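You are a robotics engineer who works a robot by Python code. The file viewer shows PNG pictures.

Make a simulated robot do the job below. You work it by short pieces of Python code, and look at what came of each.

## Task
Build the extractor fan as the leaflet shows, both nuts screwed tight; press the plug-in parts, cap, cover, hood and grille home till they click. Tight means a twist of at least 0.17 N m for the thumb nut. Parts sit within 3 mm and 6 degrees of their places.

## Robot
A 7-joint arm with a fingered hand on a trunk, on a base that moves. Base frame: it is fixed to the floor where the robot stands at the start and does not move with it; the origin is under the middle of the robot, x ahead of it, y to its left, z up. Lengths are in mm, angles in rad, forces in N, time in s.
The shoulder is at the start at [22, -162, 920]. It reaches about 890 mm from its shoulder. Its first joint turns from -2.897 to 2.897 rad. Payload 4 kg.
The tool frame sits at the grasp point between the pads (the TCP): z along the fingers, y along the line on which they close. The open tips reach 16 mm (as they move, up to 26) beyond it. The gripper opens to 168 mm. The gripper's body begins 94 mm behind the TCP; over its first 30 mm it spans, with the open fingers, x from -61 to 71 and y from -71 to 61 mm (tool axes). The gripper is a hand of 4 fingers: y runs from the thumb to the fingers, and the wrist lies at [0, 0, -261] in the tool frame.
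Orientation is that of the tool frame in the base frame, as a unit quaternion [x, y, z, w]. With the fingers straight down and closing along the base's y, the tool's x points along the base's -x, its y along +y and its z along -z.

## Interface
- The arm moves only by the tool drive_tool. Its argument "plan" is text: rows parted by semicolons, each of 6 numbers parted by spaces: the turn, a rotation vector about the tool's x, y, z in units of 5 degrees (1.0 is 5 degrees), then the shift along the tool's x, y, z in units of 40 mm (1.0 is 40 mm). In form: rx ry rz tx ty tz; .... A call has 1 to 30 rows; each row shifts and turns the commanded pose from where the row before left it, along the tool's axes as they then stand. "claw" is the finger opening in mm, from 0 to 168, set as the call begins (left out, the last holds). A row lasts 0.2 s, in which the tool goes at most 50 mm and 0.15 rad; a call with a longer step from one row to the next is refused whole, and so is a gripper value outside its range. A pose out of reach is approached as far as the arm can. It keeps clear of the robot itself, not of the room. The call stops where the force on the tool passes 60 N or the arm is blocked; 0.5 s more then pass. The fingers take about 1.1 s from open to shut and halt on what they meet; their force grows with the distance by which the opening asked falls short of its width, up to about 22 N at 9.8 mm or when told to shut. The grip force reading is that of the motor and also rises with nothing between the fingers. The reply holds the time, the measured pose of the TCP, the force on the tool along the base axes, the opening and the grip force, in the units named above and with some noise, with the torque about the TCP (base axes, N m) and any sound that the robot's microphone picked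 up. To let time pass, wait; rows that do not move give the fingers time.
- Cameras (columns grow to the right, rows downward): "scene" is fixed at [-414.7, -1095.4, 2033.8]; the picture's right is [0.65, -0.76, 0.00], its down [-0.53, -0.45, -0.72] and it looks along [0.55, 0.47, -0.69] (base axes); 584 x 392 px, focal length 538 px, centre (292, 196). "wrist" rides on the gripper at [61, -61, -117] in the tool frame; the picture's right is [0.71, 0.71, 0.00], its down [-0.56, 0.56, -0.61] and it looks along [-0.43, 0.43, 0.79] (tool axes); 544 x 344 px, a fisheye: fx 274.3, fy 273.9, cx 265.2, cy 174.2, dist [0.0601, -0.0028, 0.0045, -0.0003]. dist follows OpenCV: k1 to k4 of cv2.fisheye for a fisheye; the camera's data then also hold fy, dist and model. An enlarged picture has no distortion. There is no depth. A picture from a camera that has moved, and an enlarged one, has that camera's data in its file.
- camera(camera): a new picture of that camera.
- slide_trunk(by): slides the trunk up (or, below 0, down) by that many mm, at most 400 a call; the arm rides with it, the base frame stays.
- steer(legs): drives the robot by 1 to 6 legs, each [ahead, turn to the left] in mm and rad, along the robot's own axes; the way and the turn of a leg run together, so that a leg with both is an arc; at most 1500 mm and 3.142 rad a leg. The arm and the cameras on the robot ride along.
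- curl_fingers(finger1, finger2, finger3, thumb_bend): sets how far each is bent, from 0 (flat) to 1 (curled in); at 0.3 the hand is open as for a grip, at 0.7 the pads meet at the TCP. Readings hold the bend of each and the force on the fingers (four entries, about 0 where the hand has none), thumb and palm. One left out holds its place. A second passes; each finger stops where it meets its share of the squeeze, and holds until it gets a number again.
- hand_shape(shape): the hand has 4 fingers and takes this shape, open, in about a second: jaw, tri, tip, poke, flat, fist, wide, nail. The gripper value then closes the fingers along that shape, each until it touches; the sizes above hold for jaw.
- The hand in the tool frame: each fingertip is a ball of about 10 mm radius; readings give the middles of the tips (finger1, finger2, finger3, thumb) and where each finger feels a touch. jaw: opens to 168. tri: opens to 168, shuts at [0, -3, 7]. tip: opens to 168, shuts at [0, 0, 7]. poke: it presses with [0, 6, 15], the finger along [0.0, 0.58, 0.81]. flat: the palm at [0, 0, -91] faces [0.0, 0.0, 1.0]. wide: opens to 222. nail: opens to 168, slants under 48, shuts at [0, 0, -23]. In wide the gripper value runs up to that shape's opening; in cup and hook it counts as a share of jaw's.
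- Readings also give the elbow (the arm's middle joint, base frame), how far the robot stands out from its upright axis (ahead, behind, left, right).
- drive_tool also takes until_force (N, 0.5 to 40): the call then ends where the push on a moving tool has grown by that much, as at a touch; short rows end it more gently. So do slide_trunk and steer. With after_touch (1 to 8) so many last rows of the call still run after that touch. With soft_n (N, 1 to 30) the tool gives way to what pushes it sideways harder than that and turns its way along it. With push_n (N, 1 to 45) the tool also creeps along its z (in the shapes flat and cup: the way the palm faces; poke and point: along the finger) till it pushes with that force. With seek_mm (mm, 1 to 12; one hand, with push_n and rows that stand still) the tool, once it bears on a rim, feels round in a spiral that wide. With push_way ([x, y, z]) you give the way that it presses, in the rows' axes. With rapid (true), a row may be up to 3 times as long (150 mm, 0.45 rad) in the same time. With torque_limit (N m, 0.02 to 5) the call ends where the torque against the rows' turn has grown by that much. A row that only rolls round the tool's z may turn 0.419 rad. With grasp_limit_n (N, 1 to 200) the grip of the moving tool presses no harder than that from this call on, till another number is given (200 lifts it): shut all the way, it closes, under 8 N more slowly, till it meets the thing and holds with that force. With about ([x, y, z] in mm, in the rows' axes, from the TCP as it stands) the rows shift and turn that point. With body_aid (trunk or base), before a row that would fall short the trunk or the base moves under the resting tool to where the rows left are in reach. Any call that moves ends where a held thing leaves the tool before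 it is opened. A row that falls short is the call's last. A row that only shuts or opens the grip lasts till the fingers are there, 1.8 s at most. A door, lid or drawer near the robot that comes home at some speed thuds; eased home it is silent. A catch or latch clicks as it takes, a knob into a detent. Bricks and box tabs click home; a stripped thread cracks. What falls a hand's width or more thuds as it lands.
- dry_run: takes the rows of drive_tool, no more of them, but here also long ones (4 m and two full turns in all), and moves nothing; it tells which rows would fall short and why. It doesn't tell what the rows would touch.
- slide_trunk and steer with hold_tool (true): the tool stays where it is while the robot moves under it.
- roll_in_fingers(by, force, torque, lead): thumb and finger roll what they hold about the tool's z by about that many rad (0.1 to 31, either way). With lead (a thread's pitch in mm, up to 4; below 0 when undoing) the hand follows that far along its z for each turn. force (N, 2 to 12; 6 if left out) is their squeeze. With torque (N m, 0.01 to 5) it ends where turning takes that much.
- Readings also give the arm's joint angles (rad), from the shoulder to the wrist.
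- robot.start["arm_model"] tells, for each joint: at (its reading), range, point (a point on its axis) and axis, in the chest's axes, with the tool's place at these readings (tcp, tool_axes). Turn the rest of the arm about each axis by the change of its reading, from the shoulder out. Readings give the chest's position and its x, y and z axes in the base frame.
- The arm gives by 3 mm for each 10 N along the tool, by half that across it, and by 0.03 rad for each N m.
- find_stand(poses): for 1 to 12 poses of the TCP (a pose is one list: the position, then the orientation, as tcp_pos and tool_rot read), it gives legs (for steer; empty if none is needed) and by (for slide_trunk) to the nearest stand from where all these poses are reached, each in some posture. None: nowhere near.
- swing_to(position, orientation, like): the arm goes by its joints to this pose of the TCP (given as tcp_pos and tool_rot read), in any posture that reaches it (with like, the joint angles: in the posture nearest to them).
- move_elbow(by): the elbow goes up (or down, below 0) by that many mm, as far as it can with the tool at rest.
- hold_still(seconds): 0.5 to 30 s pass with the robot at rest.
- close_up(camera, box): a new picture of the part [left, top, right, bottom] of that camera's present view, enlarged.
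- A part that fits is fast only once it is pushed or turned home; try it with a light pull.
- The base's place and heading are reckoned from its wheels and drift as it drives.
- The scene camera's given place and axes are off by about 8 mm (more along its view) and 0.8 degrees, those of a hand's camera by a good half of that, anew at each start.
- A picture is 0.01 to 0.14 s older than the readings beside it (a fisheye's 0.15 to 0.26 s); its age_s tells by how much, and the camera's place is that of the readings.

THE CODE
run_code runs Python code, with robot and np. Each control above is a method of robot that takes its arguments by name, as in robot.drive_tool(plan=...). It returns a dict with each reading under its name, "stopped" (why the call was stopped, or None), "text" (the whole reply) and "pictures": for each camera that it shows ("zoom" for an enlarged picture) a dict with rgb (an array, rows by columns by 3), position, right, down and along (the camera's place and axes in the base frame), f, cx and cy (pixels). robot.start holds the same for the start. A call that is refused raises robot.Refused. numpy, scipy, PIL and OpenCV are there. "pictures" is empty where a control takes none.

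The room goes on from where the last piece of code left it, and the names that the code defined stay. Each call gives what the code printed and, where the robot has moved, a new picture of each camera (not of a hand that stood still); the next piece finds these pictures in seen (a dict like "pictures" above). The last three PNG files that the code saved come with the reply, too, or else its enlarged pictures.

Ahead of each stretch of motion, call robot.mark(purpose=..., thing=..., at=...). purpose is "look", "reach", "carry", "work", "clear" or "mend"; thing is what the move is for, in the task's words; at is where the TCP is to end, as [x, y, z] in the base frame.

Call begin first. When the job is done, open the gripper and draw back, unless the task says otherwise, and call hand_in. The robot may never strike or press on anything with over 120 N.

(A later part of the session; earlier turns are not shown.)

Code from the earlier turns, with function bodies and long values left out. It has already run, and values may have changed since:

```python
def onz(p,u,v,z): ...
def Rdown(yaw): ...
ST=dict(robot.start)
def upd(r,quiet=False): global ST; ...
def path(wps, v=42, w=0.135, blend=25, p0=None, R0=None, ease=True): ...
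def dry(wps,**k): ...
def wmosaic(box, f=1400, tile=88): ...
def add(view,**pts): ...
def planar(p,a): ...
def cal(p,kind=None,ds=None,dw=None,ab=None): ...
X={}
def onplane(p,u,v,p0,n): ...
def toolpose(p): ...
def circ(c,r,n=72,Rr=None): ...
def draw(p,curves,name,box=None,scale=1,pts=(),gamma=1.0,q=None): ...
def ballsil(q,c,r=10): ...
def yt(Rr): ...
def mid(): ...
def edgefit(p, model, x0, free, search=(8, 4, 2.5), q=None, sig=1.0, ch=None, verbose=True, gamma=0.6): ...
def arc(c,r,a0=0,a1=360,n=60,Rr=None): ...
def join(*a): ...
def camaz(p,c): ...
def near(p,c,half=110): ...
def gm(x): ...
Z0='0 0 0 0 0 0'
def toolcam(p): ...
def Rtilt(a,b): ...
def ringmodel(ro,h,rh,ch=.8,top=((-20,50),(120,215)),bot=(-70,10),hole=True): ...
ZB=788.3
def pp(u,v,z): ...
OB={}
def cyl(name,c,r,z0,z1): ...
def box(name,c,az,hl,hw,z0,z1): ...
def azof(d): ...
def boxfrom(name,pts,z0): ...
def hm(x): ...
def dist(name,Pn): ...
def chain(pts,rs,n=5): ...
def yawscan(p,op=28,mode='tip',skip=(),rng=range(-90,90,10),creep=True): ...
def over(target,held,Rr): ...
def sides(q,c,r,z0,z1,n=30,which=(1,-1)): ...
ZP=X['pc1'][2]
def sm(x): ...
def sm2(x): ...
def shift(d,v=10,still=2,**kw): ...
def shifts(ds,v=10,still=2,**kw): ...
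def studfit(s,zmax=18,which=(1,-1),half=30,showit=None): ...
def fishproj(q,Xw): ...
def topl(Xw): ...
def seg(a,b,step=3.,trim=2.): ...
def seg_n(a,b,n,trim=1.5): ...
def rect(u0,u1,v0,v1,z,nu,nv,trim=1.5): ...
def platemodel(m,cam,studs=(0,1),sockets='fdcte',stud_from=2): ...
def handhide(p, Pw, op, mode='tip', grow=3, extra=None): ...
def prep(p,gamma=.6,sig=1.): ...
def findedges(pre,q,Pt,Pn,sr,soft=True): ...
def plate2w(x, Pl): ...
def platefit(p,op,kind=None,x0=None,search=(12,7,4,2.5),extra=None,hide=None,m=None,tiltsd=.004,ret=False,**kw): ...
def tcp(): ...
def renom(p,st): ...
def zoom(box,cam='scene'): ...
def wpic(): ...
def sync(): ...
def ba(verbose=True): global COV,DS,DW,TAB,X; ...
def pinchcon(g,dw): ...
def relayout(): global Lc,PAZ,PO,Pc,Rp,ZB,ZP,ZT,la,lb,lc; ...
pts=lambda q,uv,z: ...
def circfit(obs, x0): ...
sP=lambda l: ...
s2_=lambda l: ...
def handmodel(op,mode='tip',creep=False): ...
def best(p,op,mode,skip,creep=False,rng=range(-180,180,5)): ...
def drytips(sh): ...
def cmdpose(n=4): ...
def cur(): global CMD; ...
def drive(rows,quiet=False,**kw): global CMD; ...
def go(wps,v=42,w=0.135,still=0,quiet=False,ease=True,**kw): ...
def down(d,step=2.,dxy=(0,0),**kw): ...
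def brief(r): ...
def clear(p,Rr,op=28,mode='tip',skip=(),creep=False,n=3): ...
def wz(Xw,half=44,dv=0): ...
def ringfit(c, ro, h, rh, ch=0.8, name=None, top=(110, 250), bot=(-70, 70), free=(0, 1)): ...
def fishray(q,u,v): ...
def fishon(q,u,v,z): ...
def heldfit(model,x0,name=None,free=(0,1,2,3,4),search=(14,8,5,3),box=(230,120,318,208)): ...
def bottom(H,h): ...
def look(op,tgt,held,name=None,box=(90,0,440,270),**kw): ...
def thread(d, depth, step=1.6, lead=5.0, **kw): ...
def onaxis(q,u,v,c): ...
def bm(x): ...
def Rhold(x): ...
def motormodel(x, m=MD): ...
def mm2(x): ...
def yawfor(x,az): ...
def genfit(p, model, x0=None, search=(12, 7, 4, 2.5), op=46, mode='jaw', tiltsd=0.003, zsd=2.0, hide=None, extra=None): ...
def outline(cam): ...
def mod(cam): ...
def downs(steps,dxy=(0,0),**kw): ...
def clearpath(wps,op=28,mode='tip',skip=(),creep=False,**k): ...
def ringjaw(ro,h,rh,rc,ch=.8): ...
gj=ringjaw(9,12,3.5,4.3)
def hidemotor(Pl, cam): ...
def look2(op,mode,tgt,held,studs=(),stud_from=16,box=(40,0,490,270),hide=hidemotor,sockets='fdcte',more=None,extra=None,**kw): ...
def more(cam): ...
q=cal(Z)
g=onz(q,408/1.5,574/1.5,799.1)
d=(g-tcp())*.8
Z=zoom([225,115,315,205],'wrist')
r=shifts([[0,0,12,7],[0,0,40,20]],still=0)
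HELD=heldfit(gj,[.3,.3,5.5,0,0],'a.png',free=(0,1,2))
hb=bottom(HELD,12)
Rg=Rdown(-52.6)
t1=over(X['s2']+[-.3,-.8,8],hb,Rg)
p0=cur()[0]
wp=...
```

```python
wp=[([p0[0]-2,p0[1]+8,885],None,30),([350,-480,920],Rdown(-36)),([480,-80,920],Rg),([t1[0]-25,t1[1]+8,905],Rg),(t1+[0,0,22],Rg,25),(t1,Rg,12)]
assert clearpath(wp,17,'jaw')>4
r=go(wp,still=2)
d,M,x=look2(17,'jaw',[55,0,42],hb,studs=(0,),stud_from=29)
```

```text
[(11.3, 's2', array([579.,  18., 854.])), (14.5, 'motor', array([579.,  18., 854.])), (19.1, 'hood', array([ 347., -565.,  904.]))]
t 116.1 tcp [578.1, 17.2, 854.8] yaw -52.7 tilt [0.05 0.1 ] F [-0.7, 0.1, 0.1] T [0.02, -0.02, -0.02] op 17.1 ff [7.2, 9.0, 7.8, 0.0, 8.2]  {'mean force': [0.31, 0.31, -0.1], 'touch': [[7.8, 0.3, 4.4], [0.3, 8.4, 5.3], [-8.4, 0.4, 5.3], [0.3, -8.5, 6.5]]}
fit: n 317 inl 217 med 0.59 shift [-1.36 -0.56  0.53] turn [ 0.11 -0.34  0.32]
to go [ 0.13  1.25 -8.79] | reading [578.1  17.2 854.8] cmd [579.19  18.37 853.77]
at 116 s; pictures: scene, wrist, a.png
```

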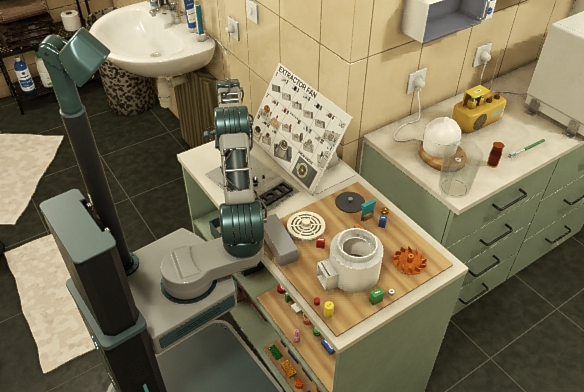

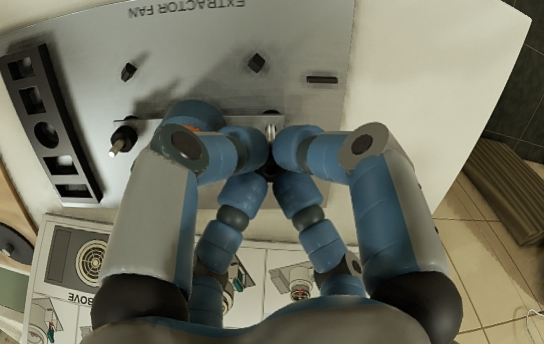

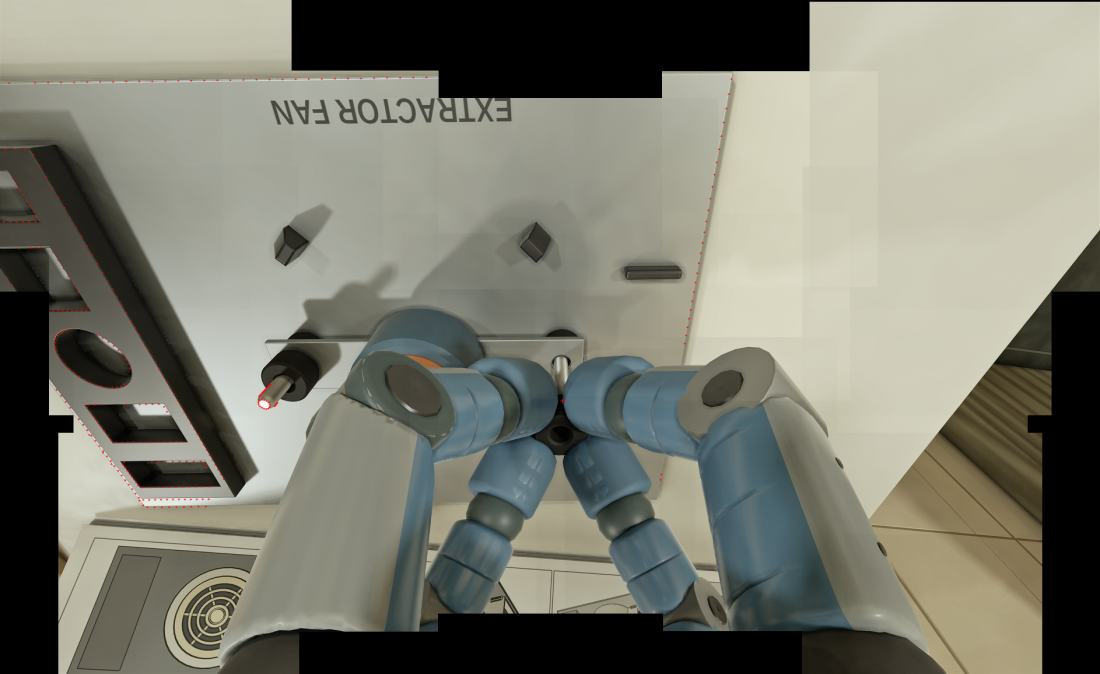

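```python
r=thread([-.2,.6],18,until_force=6)
Z=zoom([235,115,305,185],'wrist'); draw(Z,[],'a.png',None,.7,gamma=.6)
if not r['stopped']:
    r=downs([3,4,4,3,1.5],until_force=8)
    Z=zoom([235,115,305,185],'wrist'); draw(Z,[],'b.png',None,.7,gamma=.6)
```

```text
t 118.9 tcp [580.3, 19.0, 834.4] yaw -52.7 tilt [0.05 0.1 ] F [-0.2, -0.4, -0.1] T [0.03, -0.02, 0.03] op 17.1 ff [7.2, 9.4, 8.1, 0.1, 8.2]  {'touch': [[7.9, -0.6, 5.4], [0.6, 9.0, 5.3], [-8.8, 0.1, 5.4], [-0.2, -7.9, 6.0]]}
t 120.2 tcp [579.7, 18.9, 820.1] yaw -52.8 tilt [0.2  0.15] F [1.6, -1.2, 0.9] T [-0.06, -0.04, 0.0] op 16.9 ff [7.2, 9.6, 9.3, 0.1, 7.9]  {'touch': [[7.8, 0.0, 4.7], [-0.4, 9.4, 5.1], [-8.5, -0.1, 4.5], [0.0, -7.8, 4.9]]}
at 120 s; pictures: scene, wrist, a.png, b.png
```

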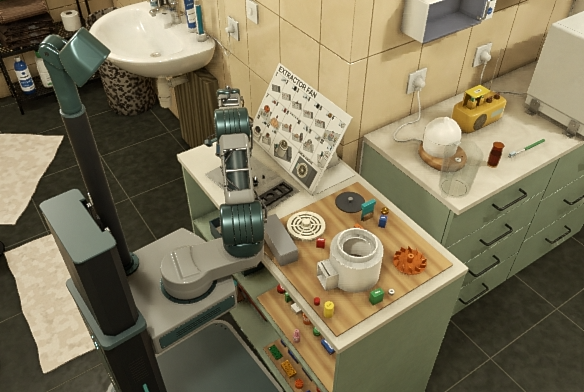

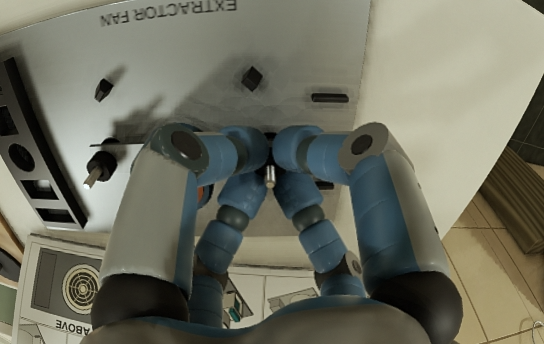

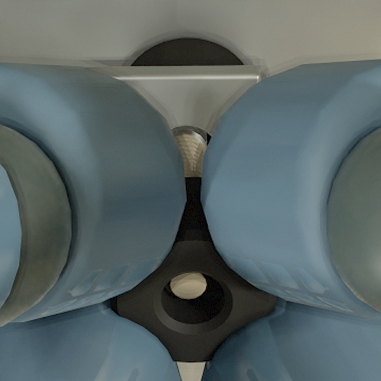

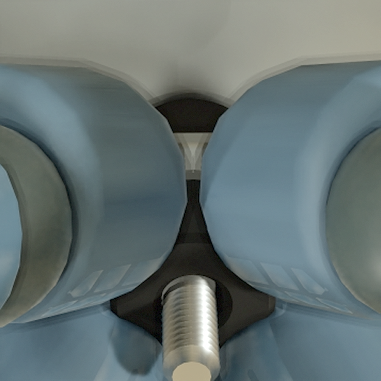

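```python
robot.mark(purpose='clear',thing='rubber grommet',at=[580,19,910])
r=drive(Z0,claw=23)
Z=zoom([235,115,305,185],'wrist'); draw(Z,[],'b.png',None,.7,gamma=.6)
cyl('gD',X['s2'],9,ZP+15,ZP+27)
n1=np.r_[OB['n1'][1],798.]; best([*n1[:2],ZB+18.5],29,'tip',('n1',),rng=range(0,40,2)); best([*n1[:2],ZB+18.5],22,'tip',('n1',),creep=True,rng=range(0,40,2))
Rg=Rdown(19); p0=cur()[0]
wp=[([p0[0],p0[1]+1,875],None,25),([p0[0]-8,p0[1]-5,925],None),([600,-300,945],Rdown(-10)),([n1[0],n1[1],925],Rg)]
assert clearpath(wp,23,'jaw',skip=('bar',))>2
robot.mark(purpose='reach',thing='thumb nut',at=[float(n1[0]),float(n1[1]),806])
dry(wp); r=go(wp)
r=upd(robot.hand_shape(shape='tip')); print(r['joint angles'])
Z=zoom([205,40,335,170],'wrist'); q=cal(Z); draw(Z,[circ(n1,12)],'a.png',None,1.5,gamma=.7)
```

```text
t 121.0 tcp [577.3, 18.9, 819.3] yaw -52.7 tilt [0.15 0.05] F [0.0, -1.2, 0.7] T [-0.05, -0.04, 0.01] op 21.9 ff [0.0, 0.1, 0.5, 0.1, 0.0]  {'mean force': [1.67, -0.93, 1.07], 'touch': [None, None, [-10.6, 0.9, 6.0], None]}
tip [(11.7, 'shutter', 16), (10.3, 'shutter', 18), (8.9, 'shutter', 20), (7.6, 'shutter', 22), (7.5, 'term', 14), (6.2, 'shutter', 24), (4.9, 'shutter', 26)]
tip [(11.7, 'shutter', 16), (10.5, 'shutter', 18), (9.1, 'shutter', 20), (7.6, 'shutter', 22), (7.5, 'term', 14), (6.1, 'shutter', 24), (4.6, 'shutter', 26)]
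[(0.7, 'gD', array([579.,  19., 824.])), (2.2, 'motor', array([579.,  19., 824.])), (4.8, 's2', array([579.,  19., 824.]))]
Traceback (most recent call last):
  File "code77", line 9, in <module>
    assert clearpath(wp,23,'jaw',skip=('bar',))>2
           ^^^^^^^^^^^^^^^^^^^^^^^^^^^^^^^^^^^^^^
AssertionError
at 121 s; pictures: scene, wrist, b.png
```

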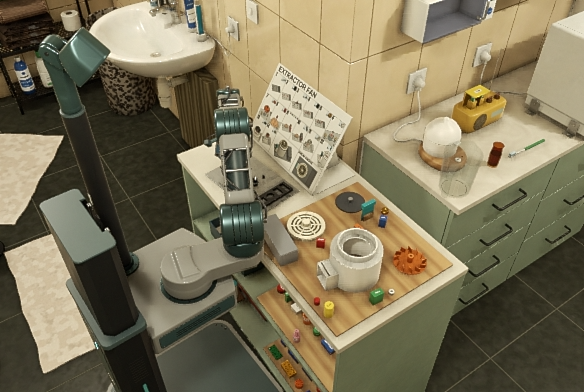

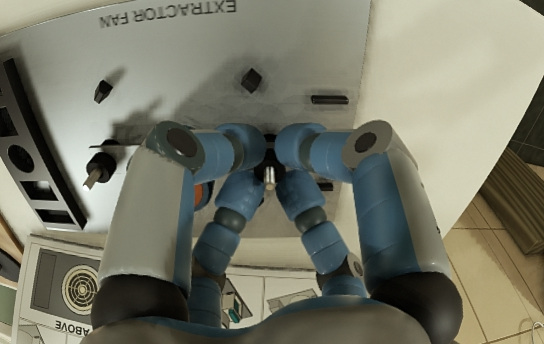

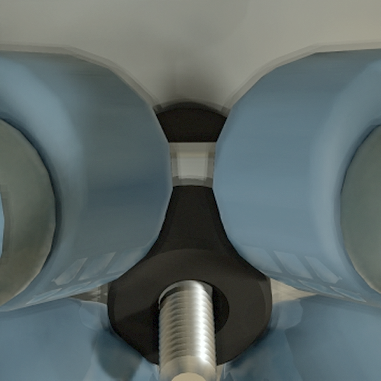

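```python
Rg=Rdown(17); wp[-1]=([n1[0],n1[1],925],Rg)
assert clearpath(wp,26,'jaw',skip=('bar','gD'))>0
robot.mark(purpose='reach',thing='thumb nut',at=[float(n1[0]),float(n1[1]),806])
dry(wp); r=go(wp,claw=26)
r=upd(robot.hand_shape(shape='tip')); print(r['joint angles'])
Z=zoom([205,40,335,170],'wrist'); q=cal(Z); draw(Z,[circ(n1,12)],'a.png',None,1.5,gamma=.7)
```

```text
[(1.8, 'motor', array([579.,  19., 824.])), (6.3, 's2', array([579.,  19., 824.])), (11.9, 'gB', array([579.,  19., 824.]))]
19 every row is in reach
fingertips at the last pose, as now bent (base frame): [[726.0, -512.0, 920.0], [737.0, -488.0, 919.0], [761.0, -501.0, 919.0], [748.0, -524.0, 920.0]]
t 125.5 tcp [742.2, -504.4, 927.4] yaw 17.0 tilt [0.11 0.02] F [0.0, 0.4, 0.6] T [-0.04, 0.01, 0.0] op 26.1 ff [0.0, 0.1, 0.0, 0.1, 0.0]  {}
t 126.4 tcp [742.0, -504.9, 927.4] yaw 16.9 tilt [0.1  0.13] F [0.1, 0.0, 0.4] T [0.01, -0.01, -0.01] op 166.4 ff [0.0, 0.0, 0.0, 0.0, 0.0]  {}
[0.476, -0.422, 0.927, 0.579, 0.031, 1.634, -2.159]
at 126 s; pictures: scene, wrist, a.png
```

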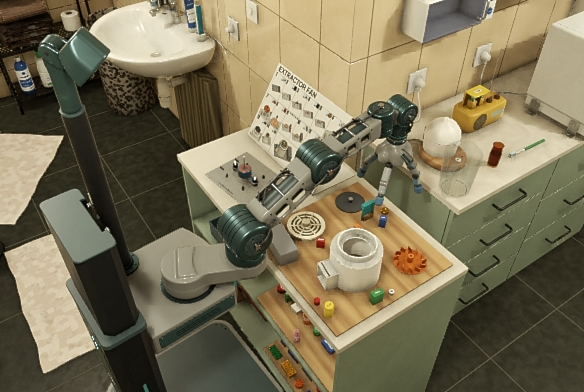

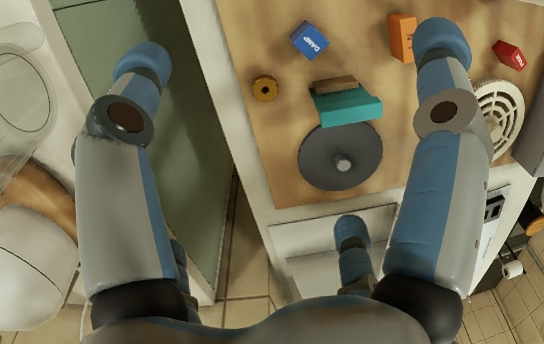

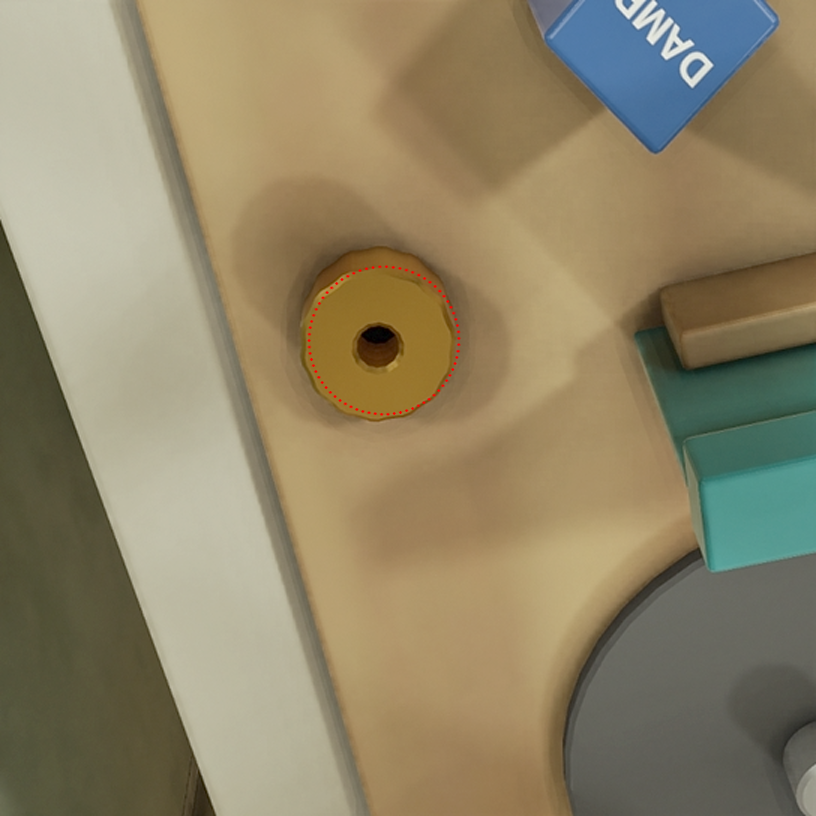

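```python
n1=onz(q,378/1.5,347/1.5,798); print(n1)
g=(n1+np.r_[OB['n1'][1],798])/2
wp=[([g[0],g[1],885],Rg,9),([g[0],g[1],840],Rg,22),([g[0],g[1],822],Rg,12)]
r=go(wp,claw=31,still=2); print(r['fingertips'])
Z=zoom([220,100,320,200],'wrist'); q=cal(Z); draw(Z,[circ(g,12),circ(g-[0,0,10.9],12)],'a.png',None,1.5,gamma=.7)
```

```text
[ 743.49 -506.08  798.  ]
t 129.3 tcp [742.9, -507.0, 823.1] yaw 16.9 tilt [0.1  0.13] F [0.1, -0.3, 0.0] T [-0.03, 0.02, 0.01] op 28.7 ff [0.0, 0.0, 0.1, 0.1, 0.1]  {'mean force': [-0.04, 0.1, -0.19]}
[[119.7, -0.3, -9.0], [0.2, 19.0, 4.7], [-120.5, 0.4, -9.2], [0.1, -21.3, 4.6]]
at 129 s; pictures: scene, wrist, a.png
```

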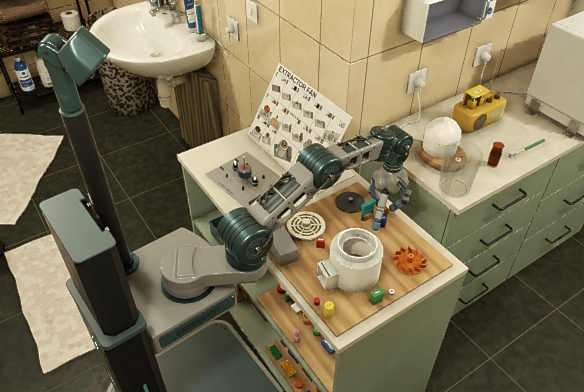

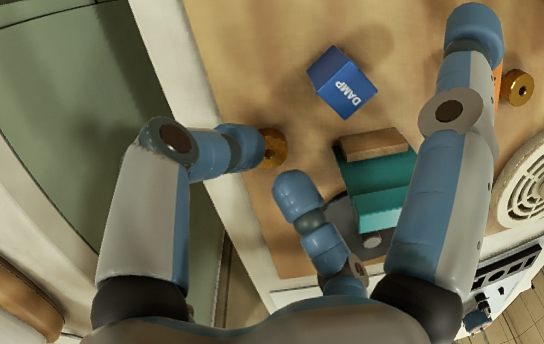

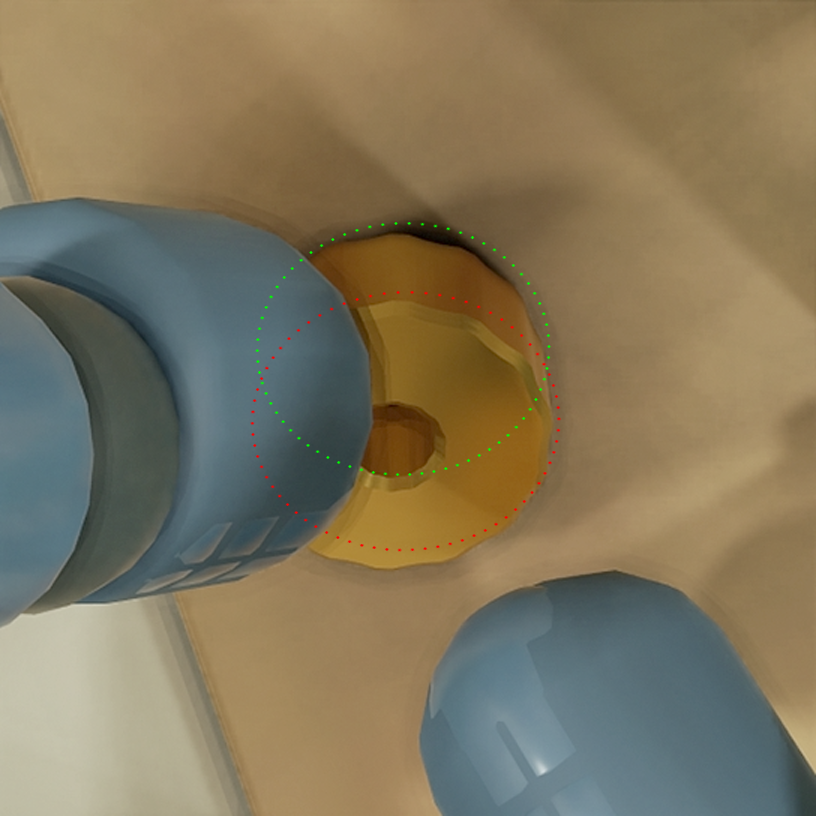

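```python
print(ST['bend'],ST['grip_force'])
r=upd(robot.hold_still(seconds=.8)); print(r['fingertips'],r['bend'],r['grip_force'])
Z=zoom([220,100,320,200],'wrist'); q=cal(Z); draw(Z,[circ(g,12)],'a.png',None,1.2,gamma=.7)
```

```text
[0.08, 0.67, 0.08, 0.63] 0.0
t 130.1 tcp [742.9, -507.0, 823.2] yaw 16.9 tilt [0.1  0.13] F [0.5, -0.1, -0.1] T [0.0, -0.06, -0.01] op 29.4 ff [0.1, 0.0, 0.1, 0.0, 0.1]  {'mean force': [0.32, 0.14, 0.17]}
[[124.4, 0.7, -13.0], [-0.1, 23.7, 6.9], [-124.0, 0.2, -12.1], [0.4, -24.5, 7.0]] [0.05, 0.63, 0.05, 0.63] 0.1
at 130 s; pictures: scene, wrist, a.png
```

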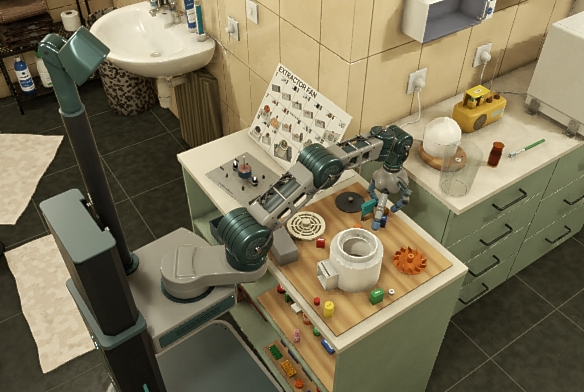

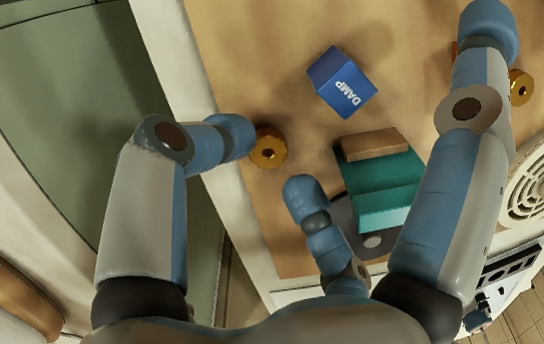

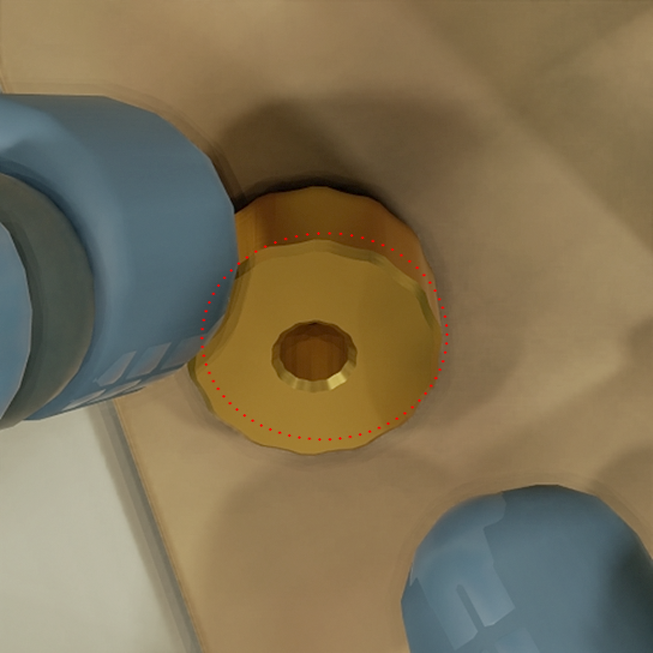

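```python
az=camaz(Z,g)
def nm(x): return join(arc([x[0],x[1],x[2]-.7],x[3],az+95,az+250,60),arc([x[0],x[1],ZB+.3],x[3],az-30,az+70,50),arc([x[0],x[1],x[2]],x[4],az+100,az+260,30))
c=onz(q,314/1.2,356/1.2,799); xn=edgefit(Z,nm,[*c,12.2,4.1],[0,1,2,3,4],search=(8,5,3))
draw(Z,[nm(xn)[0]],'a.png',None,1.2,gamma=.7); print(xn[:3]-tcp(),cur()[0],mid())
```

```text
edges 133 / 140 inl 90 med 0.69 [ 744.41 -505.44  798.68   12.42    4.25]
[  1.51   1.56 -24.52] [ 742.89 -506.16  822.  ] [ 0.15 -0.4   6.95]
at 130 s; pictures: a.png
```

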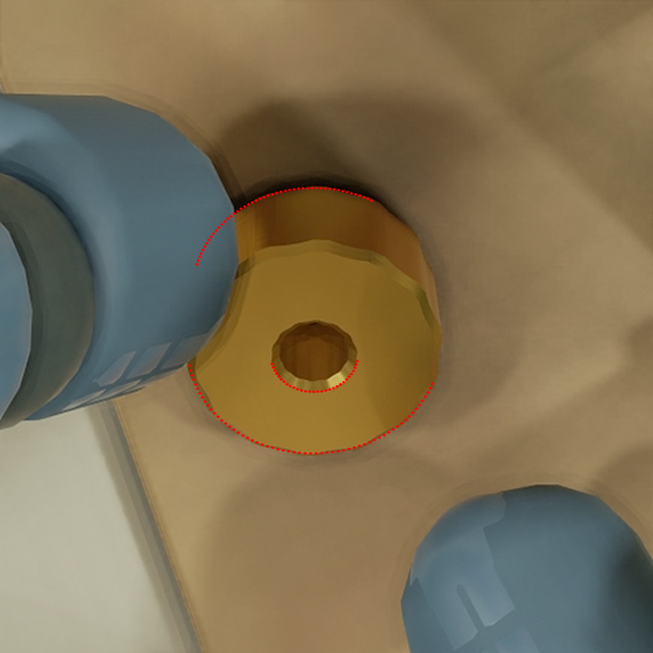

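```python
r=downs([3,3,3,2,1.5]+[1.1]*9,dxy=(1.4,1.1),until_force=2.5)
Z=zoom([220,110,320,210],'wrist'); q=cal(Z); draw(Z,[],'b.png',None,.8,gamma=.7)
assert 803<tcp()[2]<808.5
nutm=ringmodel(12.4,12,3.4,ch=.7,top=((-40,45),(140,205)),bot=(-50,25))
xs=heldfit(nutm,[0,0,6,0,0],free=(0,1,2),search=(22,10,5,3))
```

```text
t 132.8 tcp [744.7, -505.9, 805.4] yaw 16.9 tilt [0.1  0.13] F [-0.5, 0.1, 0.6] T [-0.05, 0.0, 0.0] op 31.4 ff [0.1, 0.2, 0.0, 0.0, 0.6] STOP: stopped in row 11: the force on the tool changed by as much as was asked; the commanded pose now lies on the r {'touch': [None, None, None, [-0.5, -26.0, 17.7]]}
edges 126 / 130 inl 81 med 0.53 [0.46 0.58 7.47 0.   0.  ]
at 133 s; pictures: scene, wrist, b.png
```

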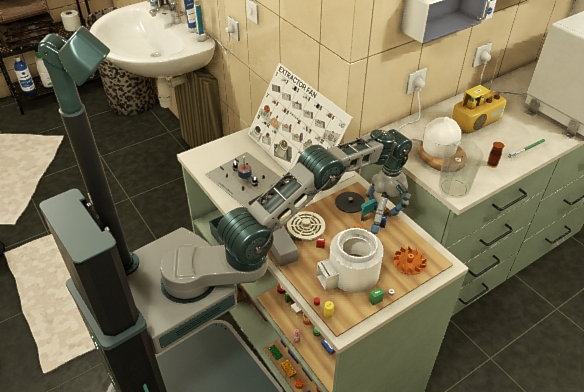

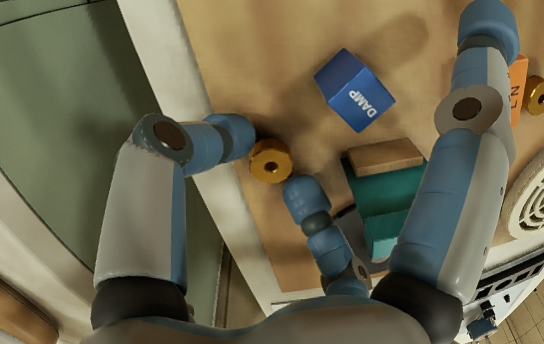

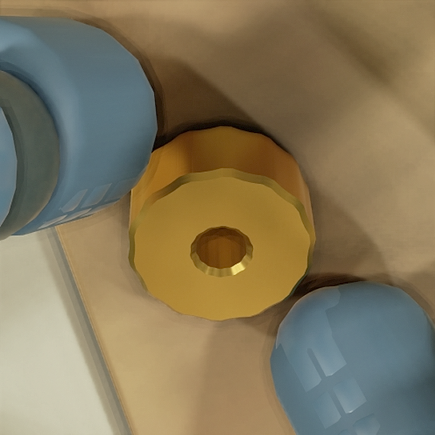

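```python
p0,R0=cur()
r=drive(Z0,claw=14); print(r['fingertips'])
robot.mark(purpose='carry',thing='thumb nut',at=[566,-90,845])
r=shifts([[0,0,12,8],[0,0,80,28]],still=0); print(r['fingertips'])
nutm=ringmodel(12.4,12,3.4,ch=.7,top=((-40,45),(135,215)),bot=(-55,25))
HELD=heldfit(nutm,[.5,.3,6.5,0,0],'a.png',box=(220,110,320,210))
```

```text
t 133.5 tcp [745.8, -506.2, 806.1] yaw 16.9 tilt [0.1  0.13] F [0.2, -0.2, 1.2] T [0.02, 0.02, 0.01] op 18.6 ff [0.0, 2.3, 0.0, 0.1, 2.4]  {'mean force': [-0.19, -0.1, 1.21], 'touch': [None, [0.0, 14.3, 10.0], None, [0.6, -12.8, 8.9]]}
[[124.4, 0.7, -13.0], [-0.2, 19.5, 6.5], [-124.0, 0.2, -12.1], [0.2, -20.1, 6.7]]
t 135.2 tcp [744.4, -507.0, 884.8] yaw 16.9 tilt [0.1  0.13] F [0.6, -0.4, -1.2] T [0.01, 0.01, 0.01] op 23.0 ff [0.1, 18.1, 0.1, 0.1, 18.1]  {'touch': [None, [0.3, 11.7, 5.9], None, [0.1, -12.2, 5.5]]}
[[99.5, 0.1, 4.0], [-0.2, 19.2, 6.2], [-98.4, 0.2, 4.8], [-0.1, -18.6, 5.4]]
edges 129 / 130 inl 82 med 0.64 [ 0.8   0.68  5.44  2.07 -1.01]
at 135 s; pictures: scene, wrist, a.png
```

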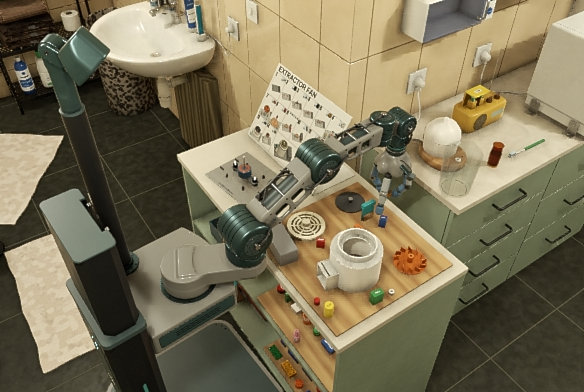

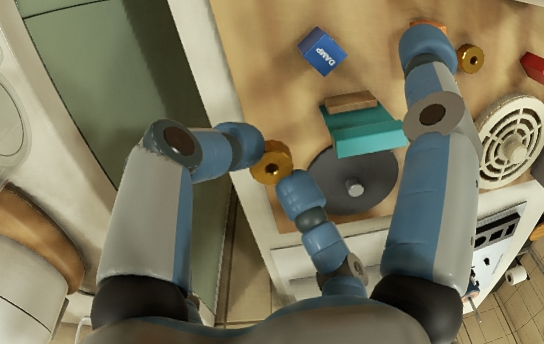

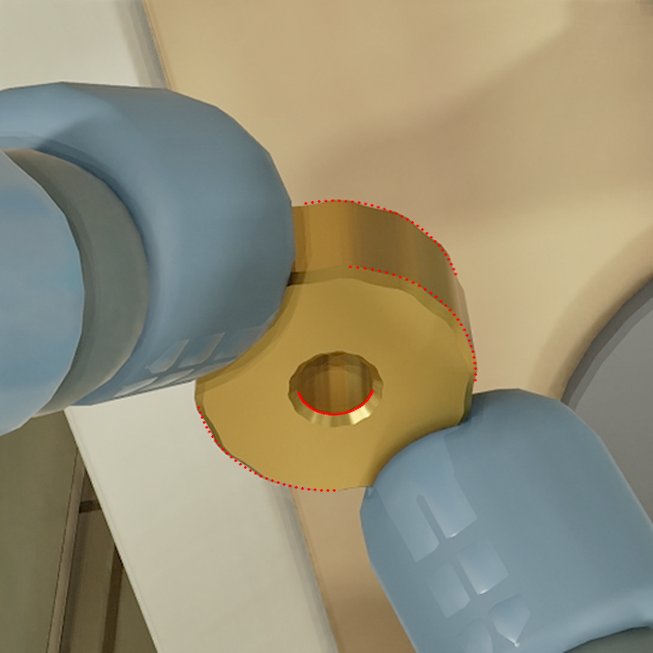

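```python
def handmodel(op,mode='tip',creep=False):
    S_=[]
    def grip(w): return [(49,-99),(min(47+w*.4,78),-45),(w/2+18,-4),(w/2+10.5,7)]
    for sg in(1,-1):
        S_+=chain([(0,sg*a,b) for a,b in grip(op)],[14,13,12.5,11.5])
        if mode=='jaw': S_+=chain([(sg*a,0,b) for a,b in grip(op)],[14,13,12.5,11.5])
        else:
            S_+=chain([(sg*49,0,-99),(sg*86,0,-58),(sg*124,0,-13)],[14,13,12.5])
            if creep: S_+=chain([(sg*49,0,-99),(sg*78,0,-50),(sg*99,0,5)],[14,13,12.5])+chain([(sg*100,0,4),(sg*122,0,-11)],[12.5,12.5],4)
    S_+=[(0,0,z,r) for z,r in((-150,56),(-200,50),(-260,65))]+[(61,-61,-122,20)]+[(a,b,-118,24) for a,b in((47,0),(-47,0),(0,47),(0,-47))]
    return np.array(S_,float)
OB.pop('n1'); HELD[3:]*=.5; hb=bottom(HELD,12)
for y in(50,55,60,65): print(y,clear([*X['s1'][:2],830],Rdown(y),24,'tip',('s1','gC','bar'),True,4))
Rg=Rdown(57); t1=over(X['s1']+[-.3,-.6,8],hb,Rg); p0=cur()[0]
wp=[([p0[0]-25,p0[1]+10,925],Rdown(20)),([590,-330,935],Rdown(42)),([t1[0],t1[1]-12,915],Rg),(t1+[0,0,25],Rg,25),(t1,Rg,12)]
assert clearpath(wp,24,'tip',creep=True)>4
dry(wp); r=go(wp,still=2); print(r['joint angles'])
HELD=heldfit(nutm,HELD,box=(220,110,320,210)); HELD[3:]*=.5; hb=bottom(HELD,12)
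d,M,x=look2(24,'tip',[-55,0,42],hb,studs=(0,1),stud_from=29,extra=[[0,0,10,15],[100,0,4,14],[78,0,-50,14],[88,0,-22,14]])
```

```text
50 [(10.6, 'motor'), (15.1, 'strip'), (17.2, 'gA'), (18.0, 'lug0')]
55 [(13.0, 'motor'), (15.1, 'strip'), (15.9, 'lug0'), (17.2, 'gA')]
60 [(13.3, 'motor'), (15.1, 'strip'), (15.5, 'shaft'), (15.7, 'lug0')]
65 [(10.3, 'motor'), (11.7, 'shaft'), (15.0, 'gD'), (15.1, 'strip')]
[(7.5, 'leaflet', array([ 628., -378.,  932.])), (15.2, 's1', array([567., -90., 853.])), (20.1, 'motor', array([567., -90., 853.]))]
17 every row is in reach
fingertips at the last pose, as now bent (base frame): [[513.0, -173.0, 850.0], [551.0, -80.0, 848.0], [620.0, -8.0, 849.0], [582.0, -100.0, 849.0]]
t 139.2 tcp [568.6, -90.7, 852.2] yaw 56.8 tilt [0.05 0.16] F [-0.2, -0.1, -0.6] T [-0.02, -0.01, -0.03] op 22.9 ff [0.1, 17.8, 0.0, 0.0, 17.9]  {'mean force': [0.34, 0.01, -0.38], 'touch': [None, [-0.2, 12.4, 6.4], None, [0.5, -12.0, 6.2]]}
[0.431, -1.347, 0.471, 1.607, -0.002, 1.058, -1.852]
edges 122 / 130 inl 81 med 0.57 [ 0.24  0.32  5.91 -1.84 -0.14]
fit: n 254 inl 165 med 0.55 shift [ 1.33 -1.63  0.58] turn [-0.03  0.23  0.45]
to go [-0.7  -0.76 -6.04] | reading [568.6 -90.7 852.2] cmd [566.57 -90.12 853.35]
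at 139 s; pictures: scene, wrist, a.png
```

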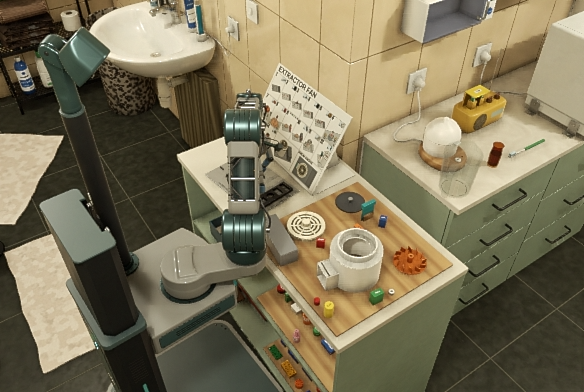

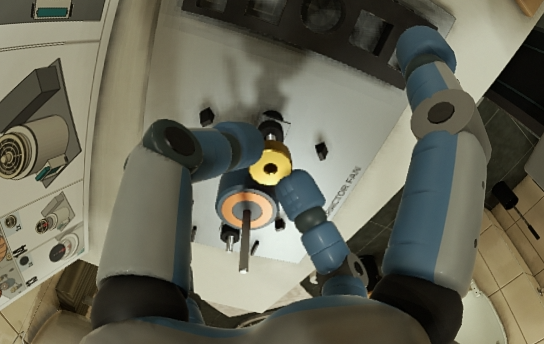

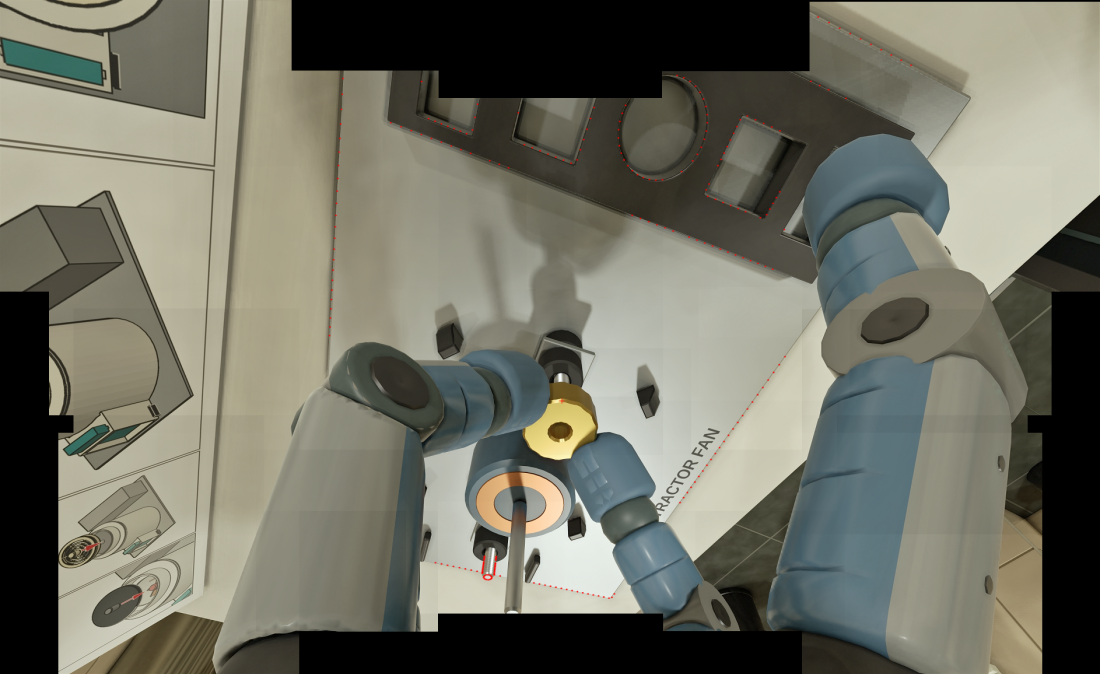

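```python
r=thread([d[0]*.6,d[1]*.8],14,step=1.1,lead=3.5,until_force=3)
HELD=heldfit(nutm,HELD,'b.png',box=(220,110,320,210)); HELD[3:]*=.5; hb=bottom(HELD,12)
EX=[[0,0,10,15],[100,0,4,14],[78,0,-50,14],[88,0,-22,14]]
d,M,x=look2(24,'tip',[-55,0,42],hb,studs=(1,),stud_from=29,extra=EX)
```

```text
t 142.2 tcp [565.0, -90.3, 838.4] yaw 56.8 tilt [0.05 0.16] F [-0.4, 0.2, 0.5] T [-0.02, -0.02, -0.01] op 22.9 ff [0.0, 17.8, 0.0, 0.0, 17.9]  {'touch': [None, [0.3, 12.2, 5.3], None, [-0.2, -11.7, 6.2]]}
edges 119 / 130 inl 80 med 0.52 [ 0.18  0.39  6.01 -1.4  -1.61]
fit: n 244 inl 179 med 0.54 shift [-0.47 -1.26 -1.66] turn [ 0.08 -0.06  0.36]
to go [ 1.11 -0.94  5.62] | reading [565.  -90.3 838.4] cmd [566.15 -90.73 839.35]
at 142 s; pictures: scene, wrist, b.png, a.png
```

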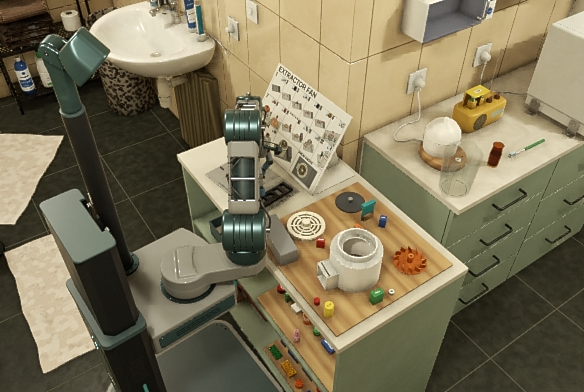

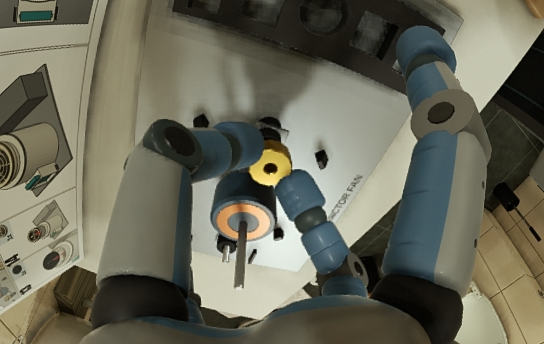

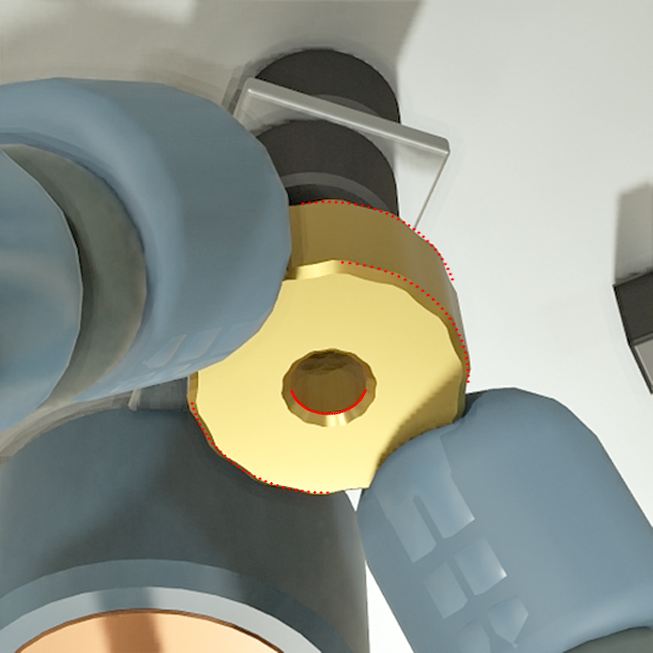

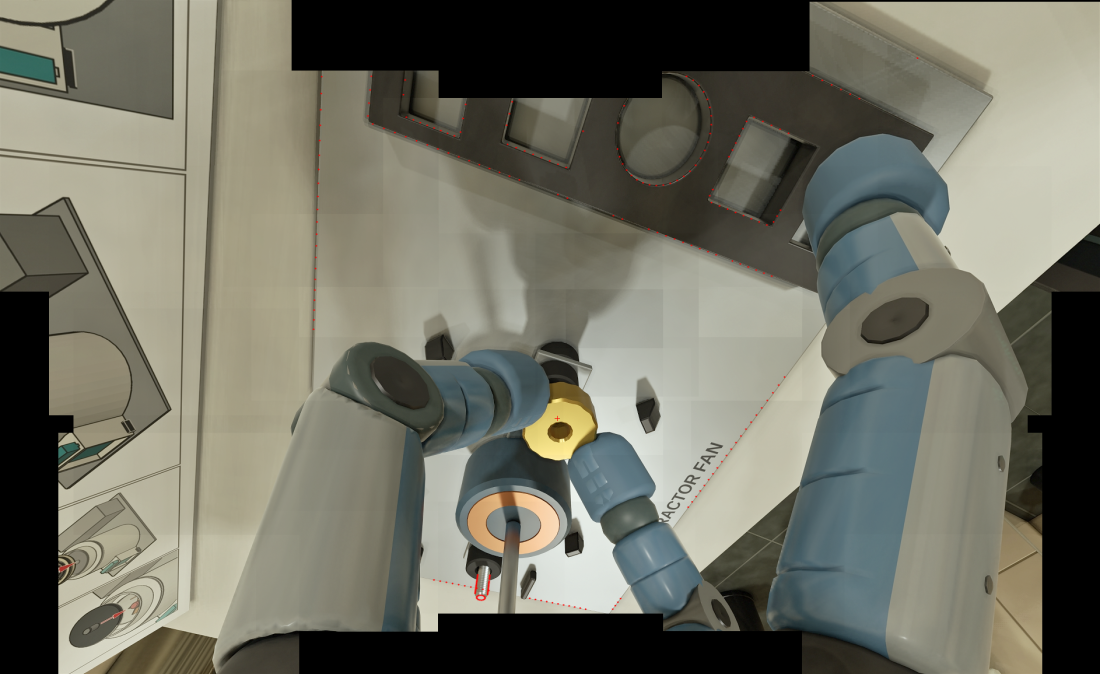

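```python
r=downs([1.0]*12,dxy=(.4,-.4),until_force=4)
r=upd(robot.hold_still(seconds=.5))
d,M,x=look2(24,'tip',[-55,0,27],hb,studs=(1,),stud_from=29,extra=EX)
Z=zoom([220,110,320,210],'wrist'); draw(Z,[],'a.png',None,1.1,gamma=.7)
```

```text
t 144.6 tcp [566.6, -88.6, 833.6] yaw 56.8 tilt [0.05 0.16] F [-0.1, 1.1, 1.8] T [0.0, -0.01, 0.0] op 23.0 ff [0.0, 19.0, 0.0, 0.0, 17.8] STOP: stopped in row 9: the force on the tool changed by as much as was asked; the commanded pose now lies on the ro {'touch': [None, [-0.3, 11.9, 6.2], None, [-0.6, -12.4, 6.1]]}
t 145.1 tcp [566.5, -88.9, 833.7] yaw 56.8 tilt [0.09 0.31] F [0.3, 2.7, 0.0] T [-0.02, 0.04, -0.01] op 22.9 ff [0.0, 18.9, 0.0, 0.0, 17.5]  {'mean force': [-0.29, 2.31, 0.72], 'touch': [None, [-0.8, 11.9, 6.1], None, [0.0, -12.1, 6.6]]}
fit: n 215 inl 158 med 0.40 shift [ 0.26 -0.09  0.46] turn [ 0.24 -0.07  0.31]
to go [ 0.35 -1.15 -2.58] | reading [566.5 -88.9 833.7] cmd [566.38 -91.41 834.29]
at 145 s; pictures: scene, wrist, a.png
```

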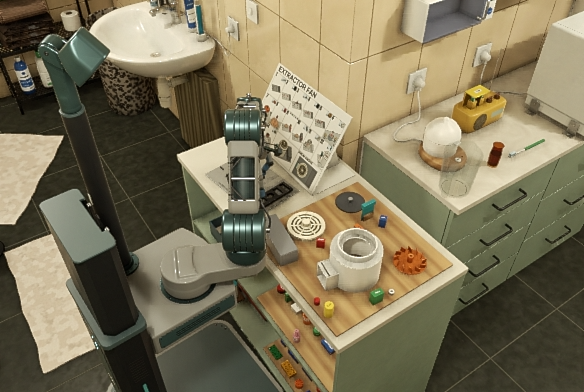

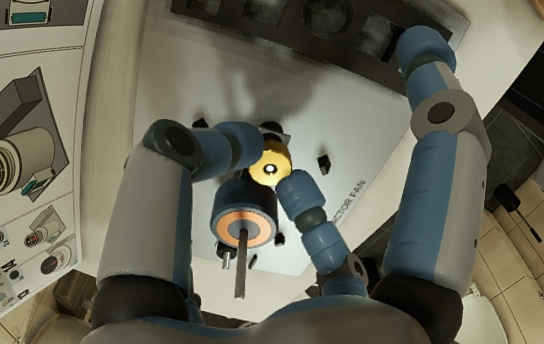

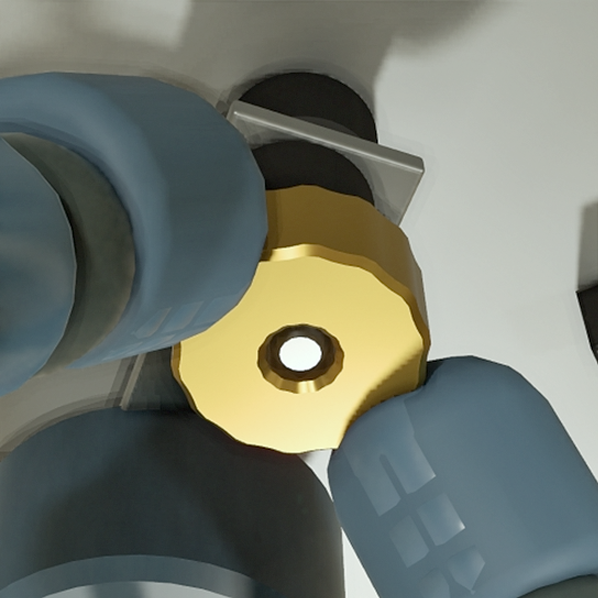

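```python
robot.mark(purpose='work',thing='thumb nut',at=[566.5,-90,831])
r=upd(robot.roll_in_fingers(by=0.4,force=8,torque=0.25,lead=1)); CMD=None; print(r['text'])
Z=zoom([220,110,320,210],'wrist'); draw(Z,[],'a.png',None,1.1,gamma=.7)
```

```text
t 150.5 tcp [566.6, -90.9, 831.7] yaw 34.3 tilt [-0.03  0.11] F [-0.7, -0.2, -0.7] T [-0.01, -0.01, -0.01] op 33.5 ff [0.1, 0.0, 0.0, 0.0, 0.0]  {'mean force': [0.56, 0.37, 0.34], 'fingers rolled': 0.401, 'strokes': 1}
time_s: 150.5
tcp_pos: [566.6, -90.9, 831.7]
tool_rot: [-0.295, 0.955, 0.001, 0.0]
wrist_force: [-0.7, -0.2, -0.7]
mean force: [0.56, 0.37, 0.34]
wrist_torque: [-0.01, -0.01, -0.01]
opening: 33.5
grip_force: 0.1
shape: tip
bend: [0.05, 0.62, 0.06, 0.62]
finger forces: [0.1, 0.0, 0.0, 0.0, 0.0, 0.1]
fingertips: [[123.8, -0.5, -11.8], [-0.3, 25.3, 6.5], [-123.3, -0.5, -12.5], [-0.2, -26.0, 7.5]]
joint angles: [0.349, -1.257, 0.457, 1.707, -0.003, 0.977, -1.466]
elbow: [371.0, -256.1, 1221.7]
trunk travel left (down, up): [-488.0, 102.0]
robot x, y, heading: [56.9, -249.5, -0.205]
stands out: [567.0, 263.0, 368.0, 267.0]
chest position: [58.5, -252.2, 1005.1]
chest axes: [[0.9787, -0.2055, 0.0], [0.2055, 0.9787, -0.0001], [0.0001, 0.0001, 1.0]]
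fingers rolled: 0.401
strokes: 1
at 151 s; pictures: scene, wrist, a.png
```

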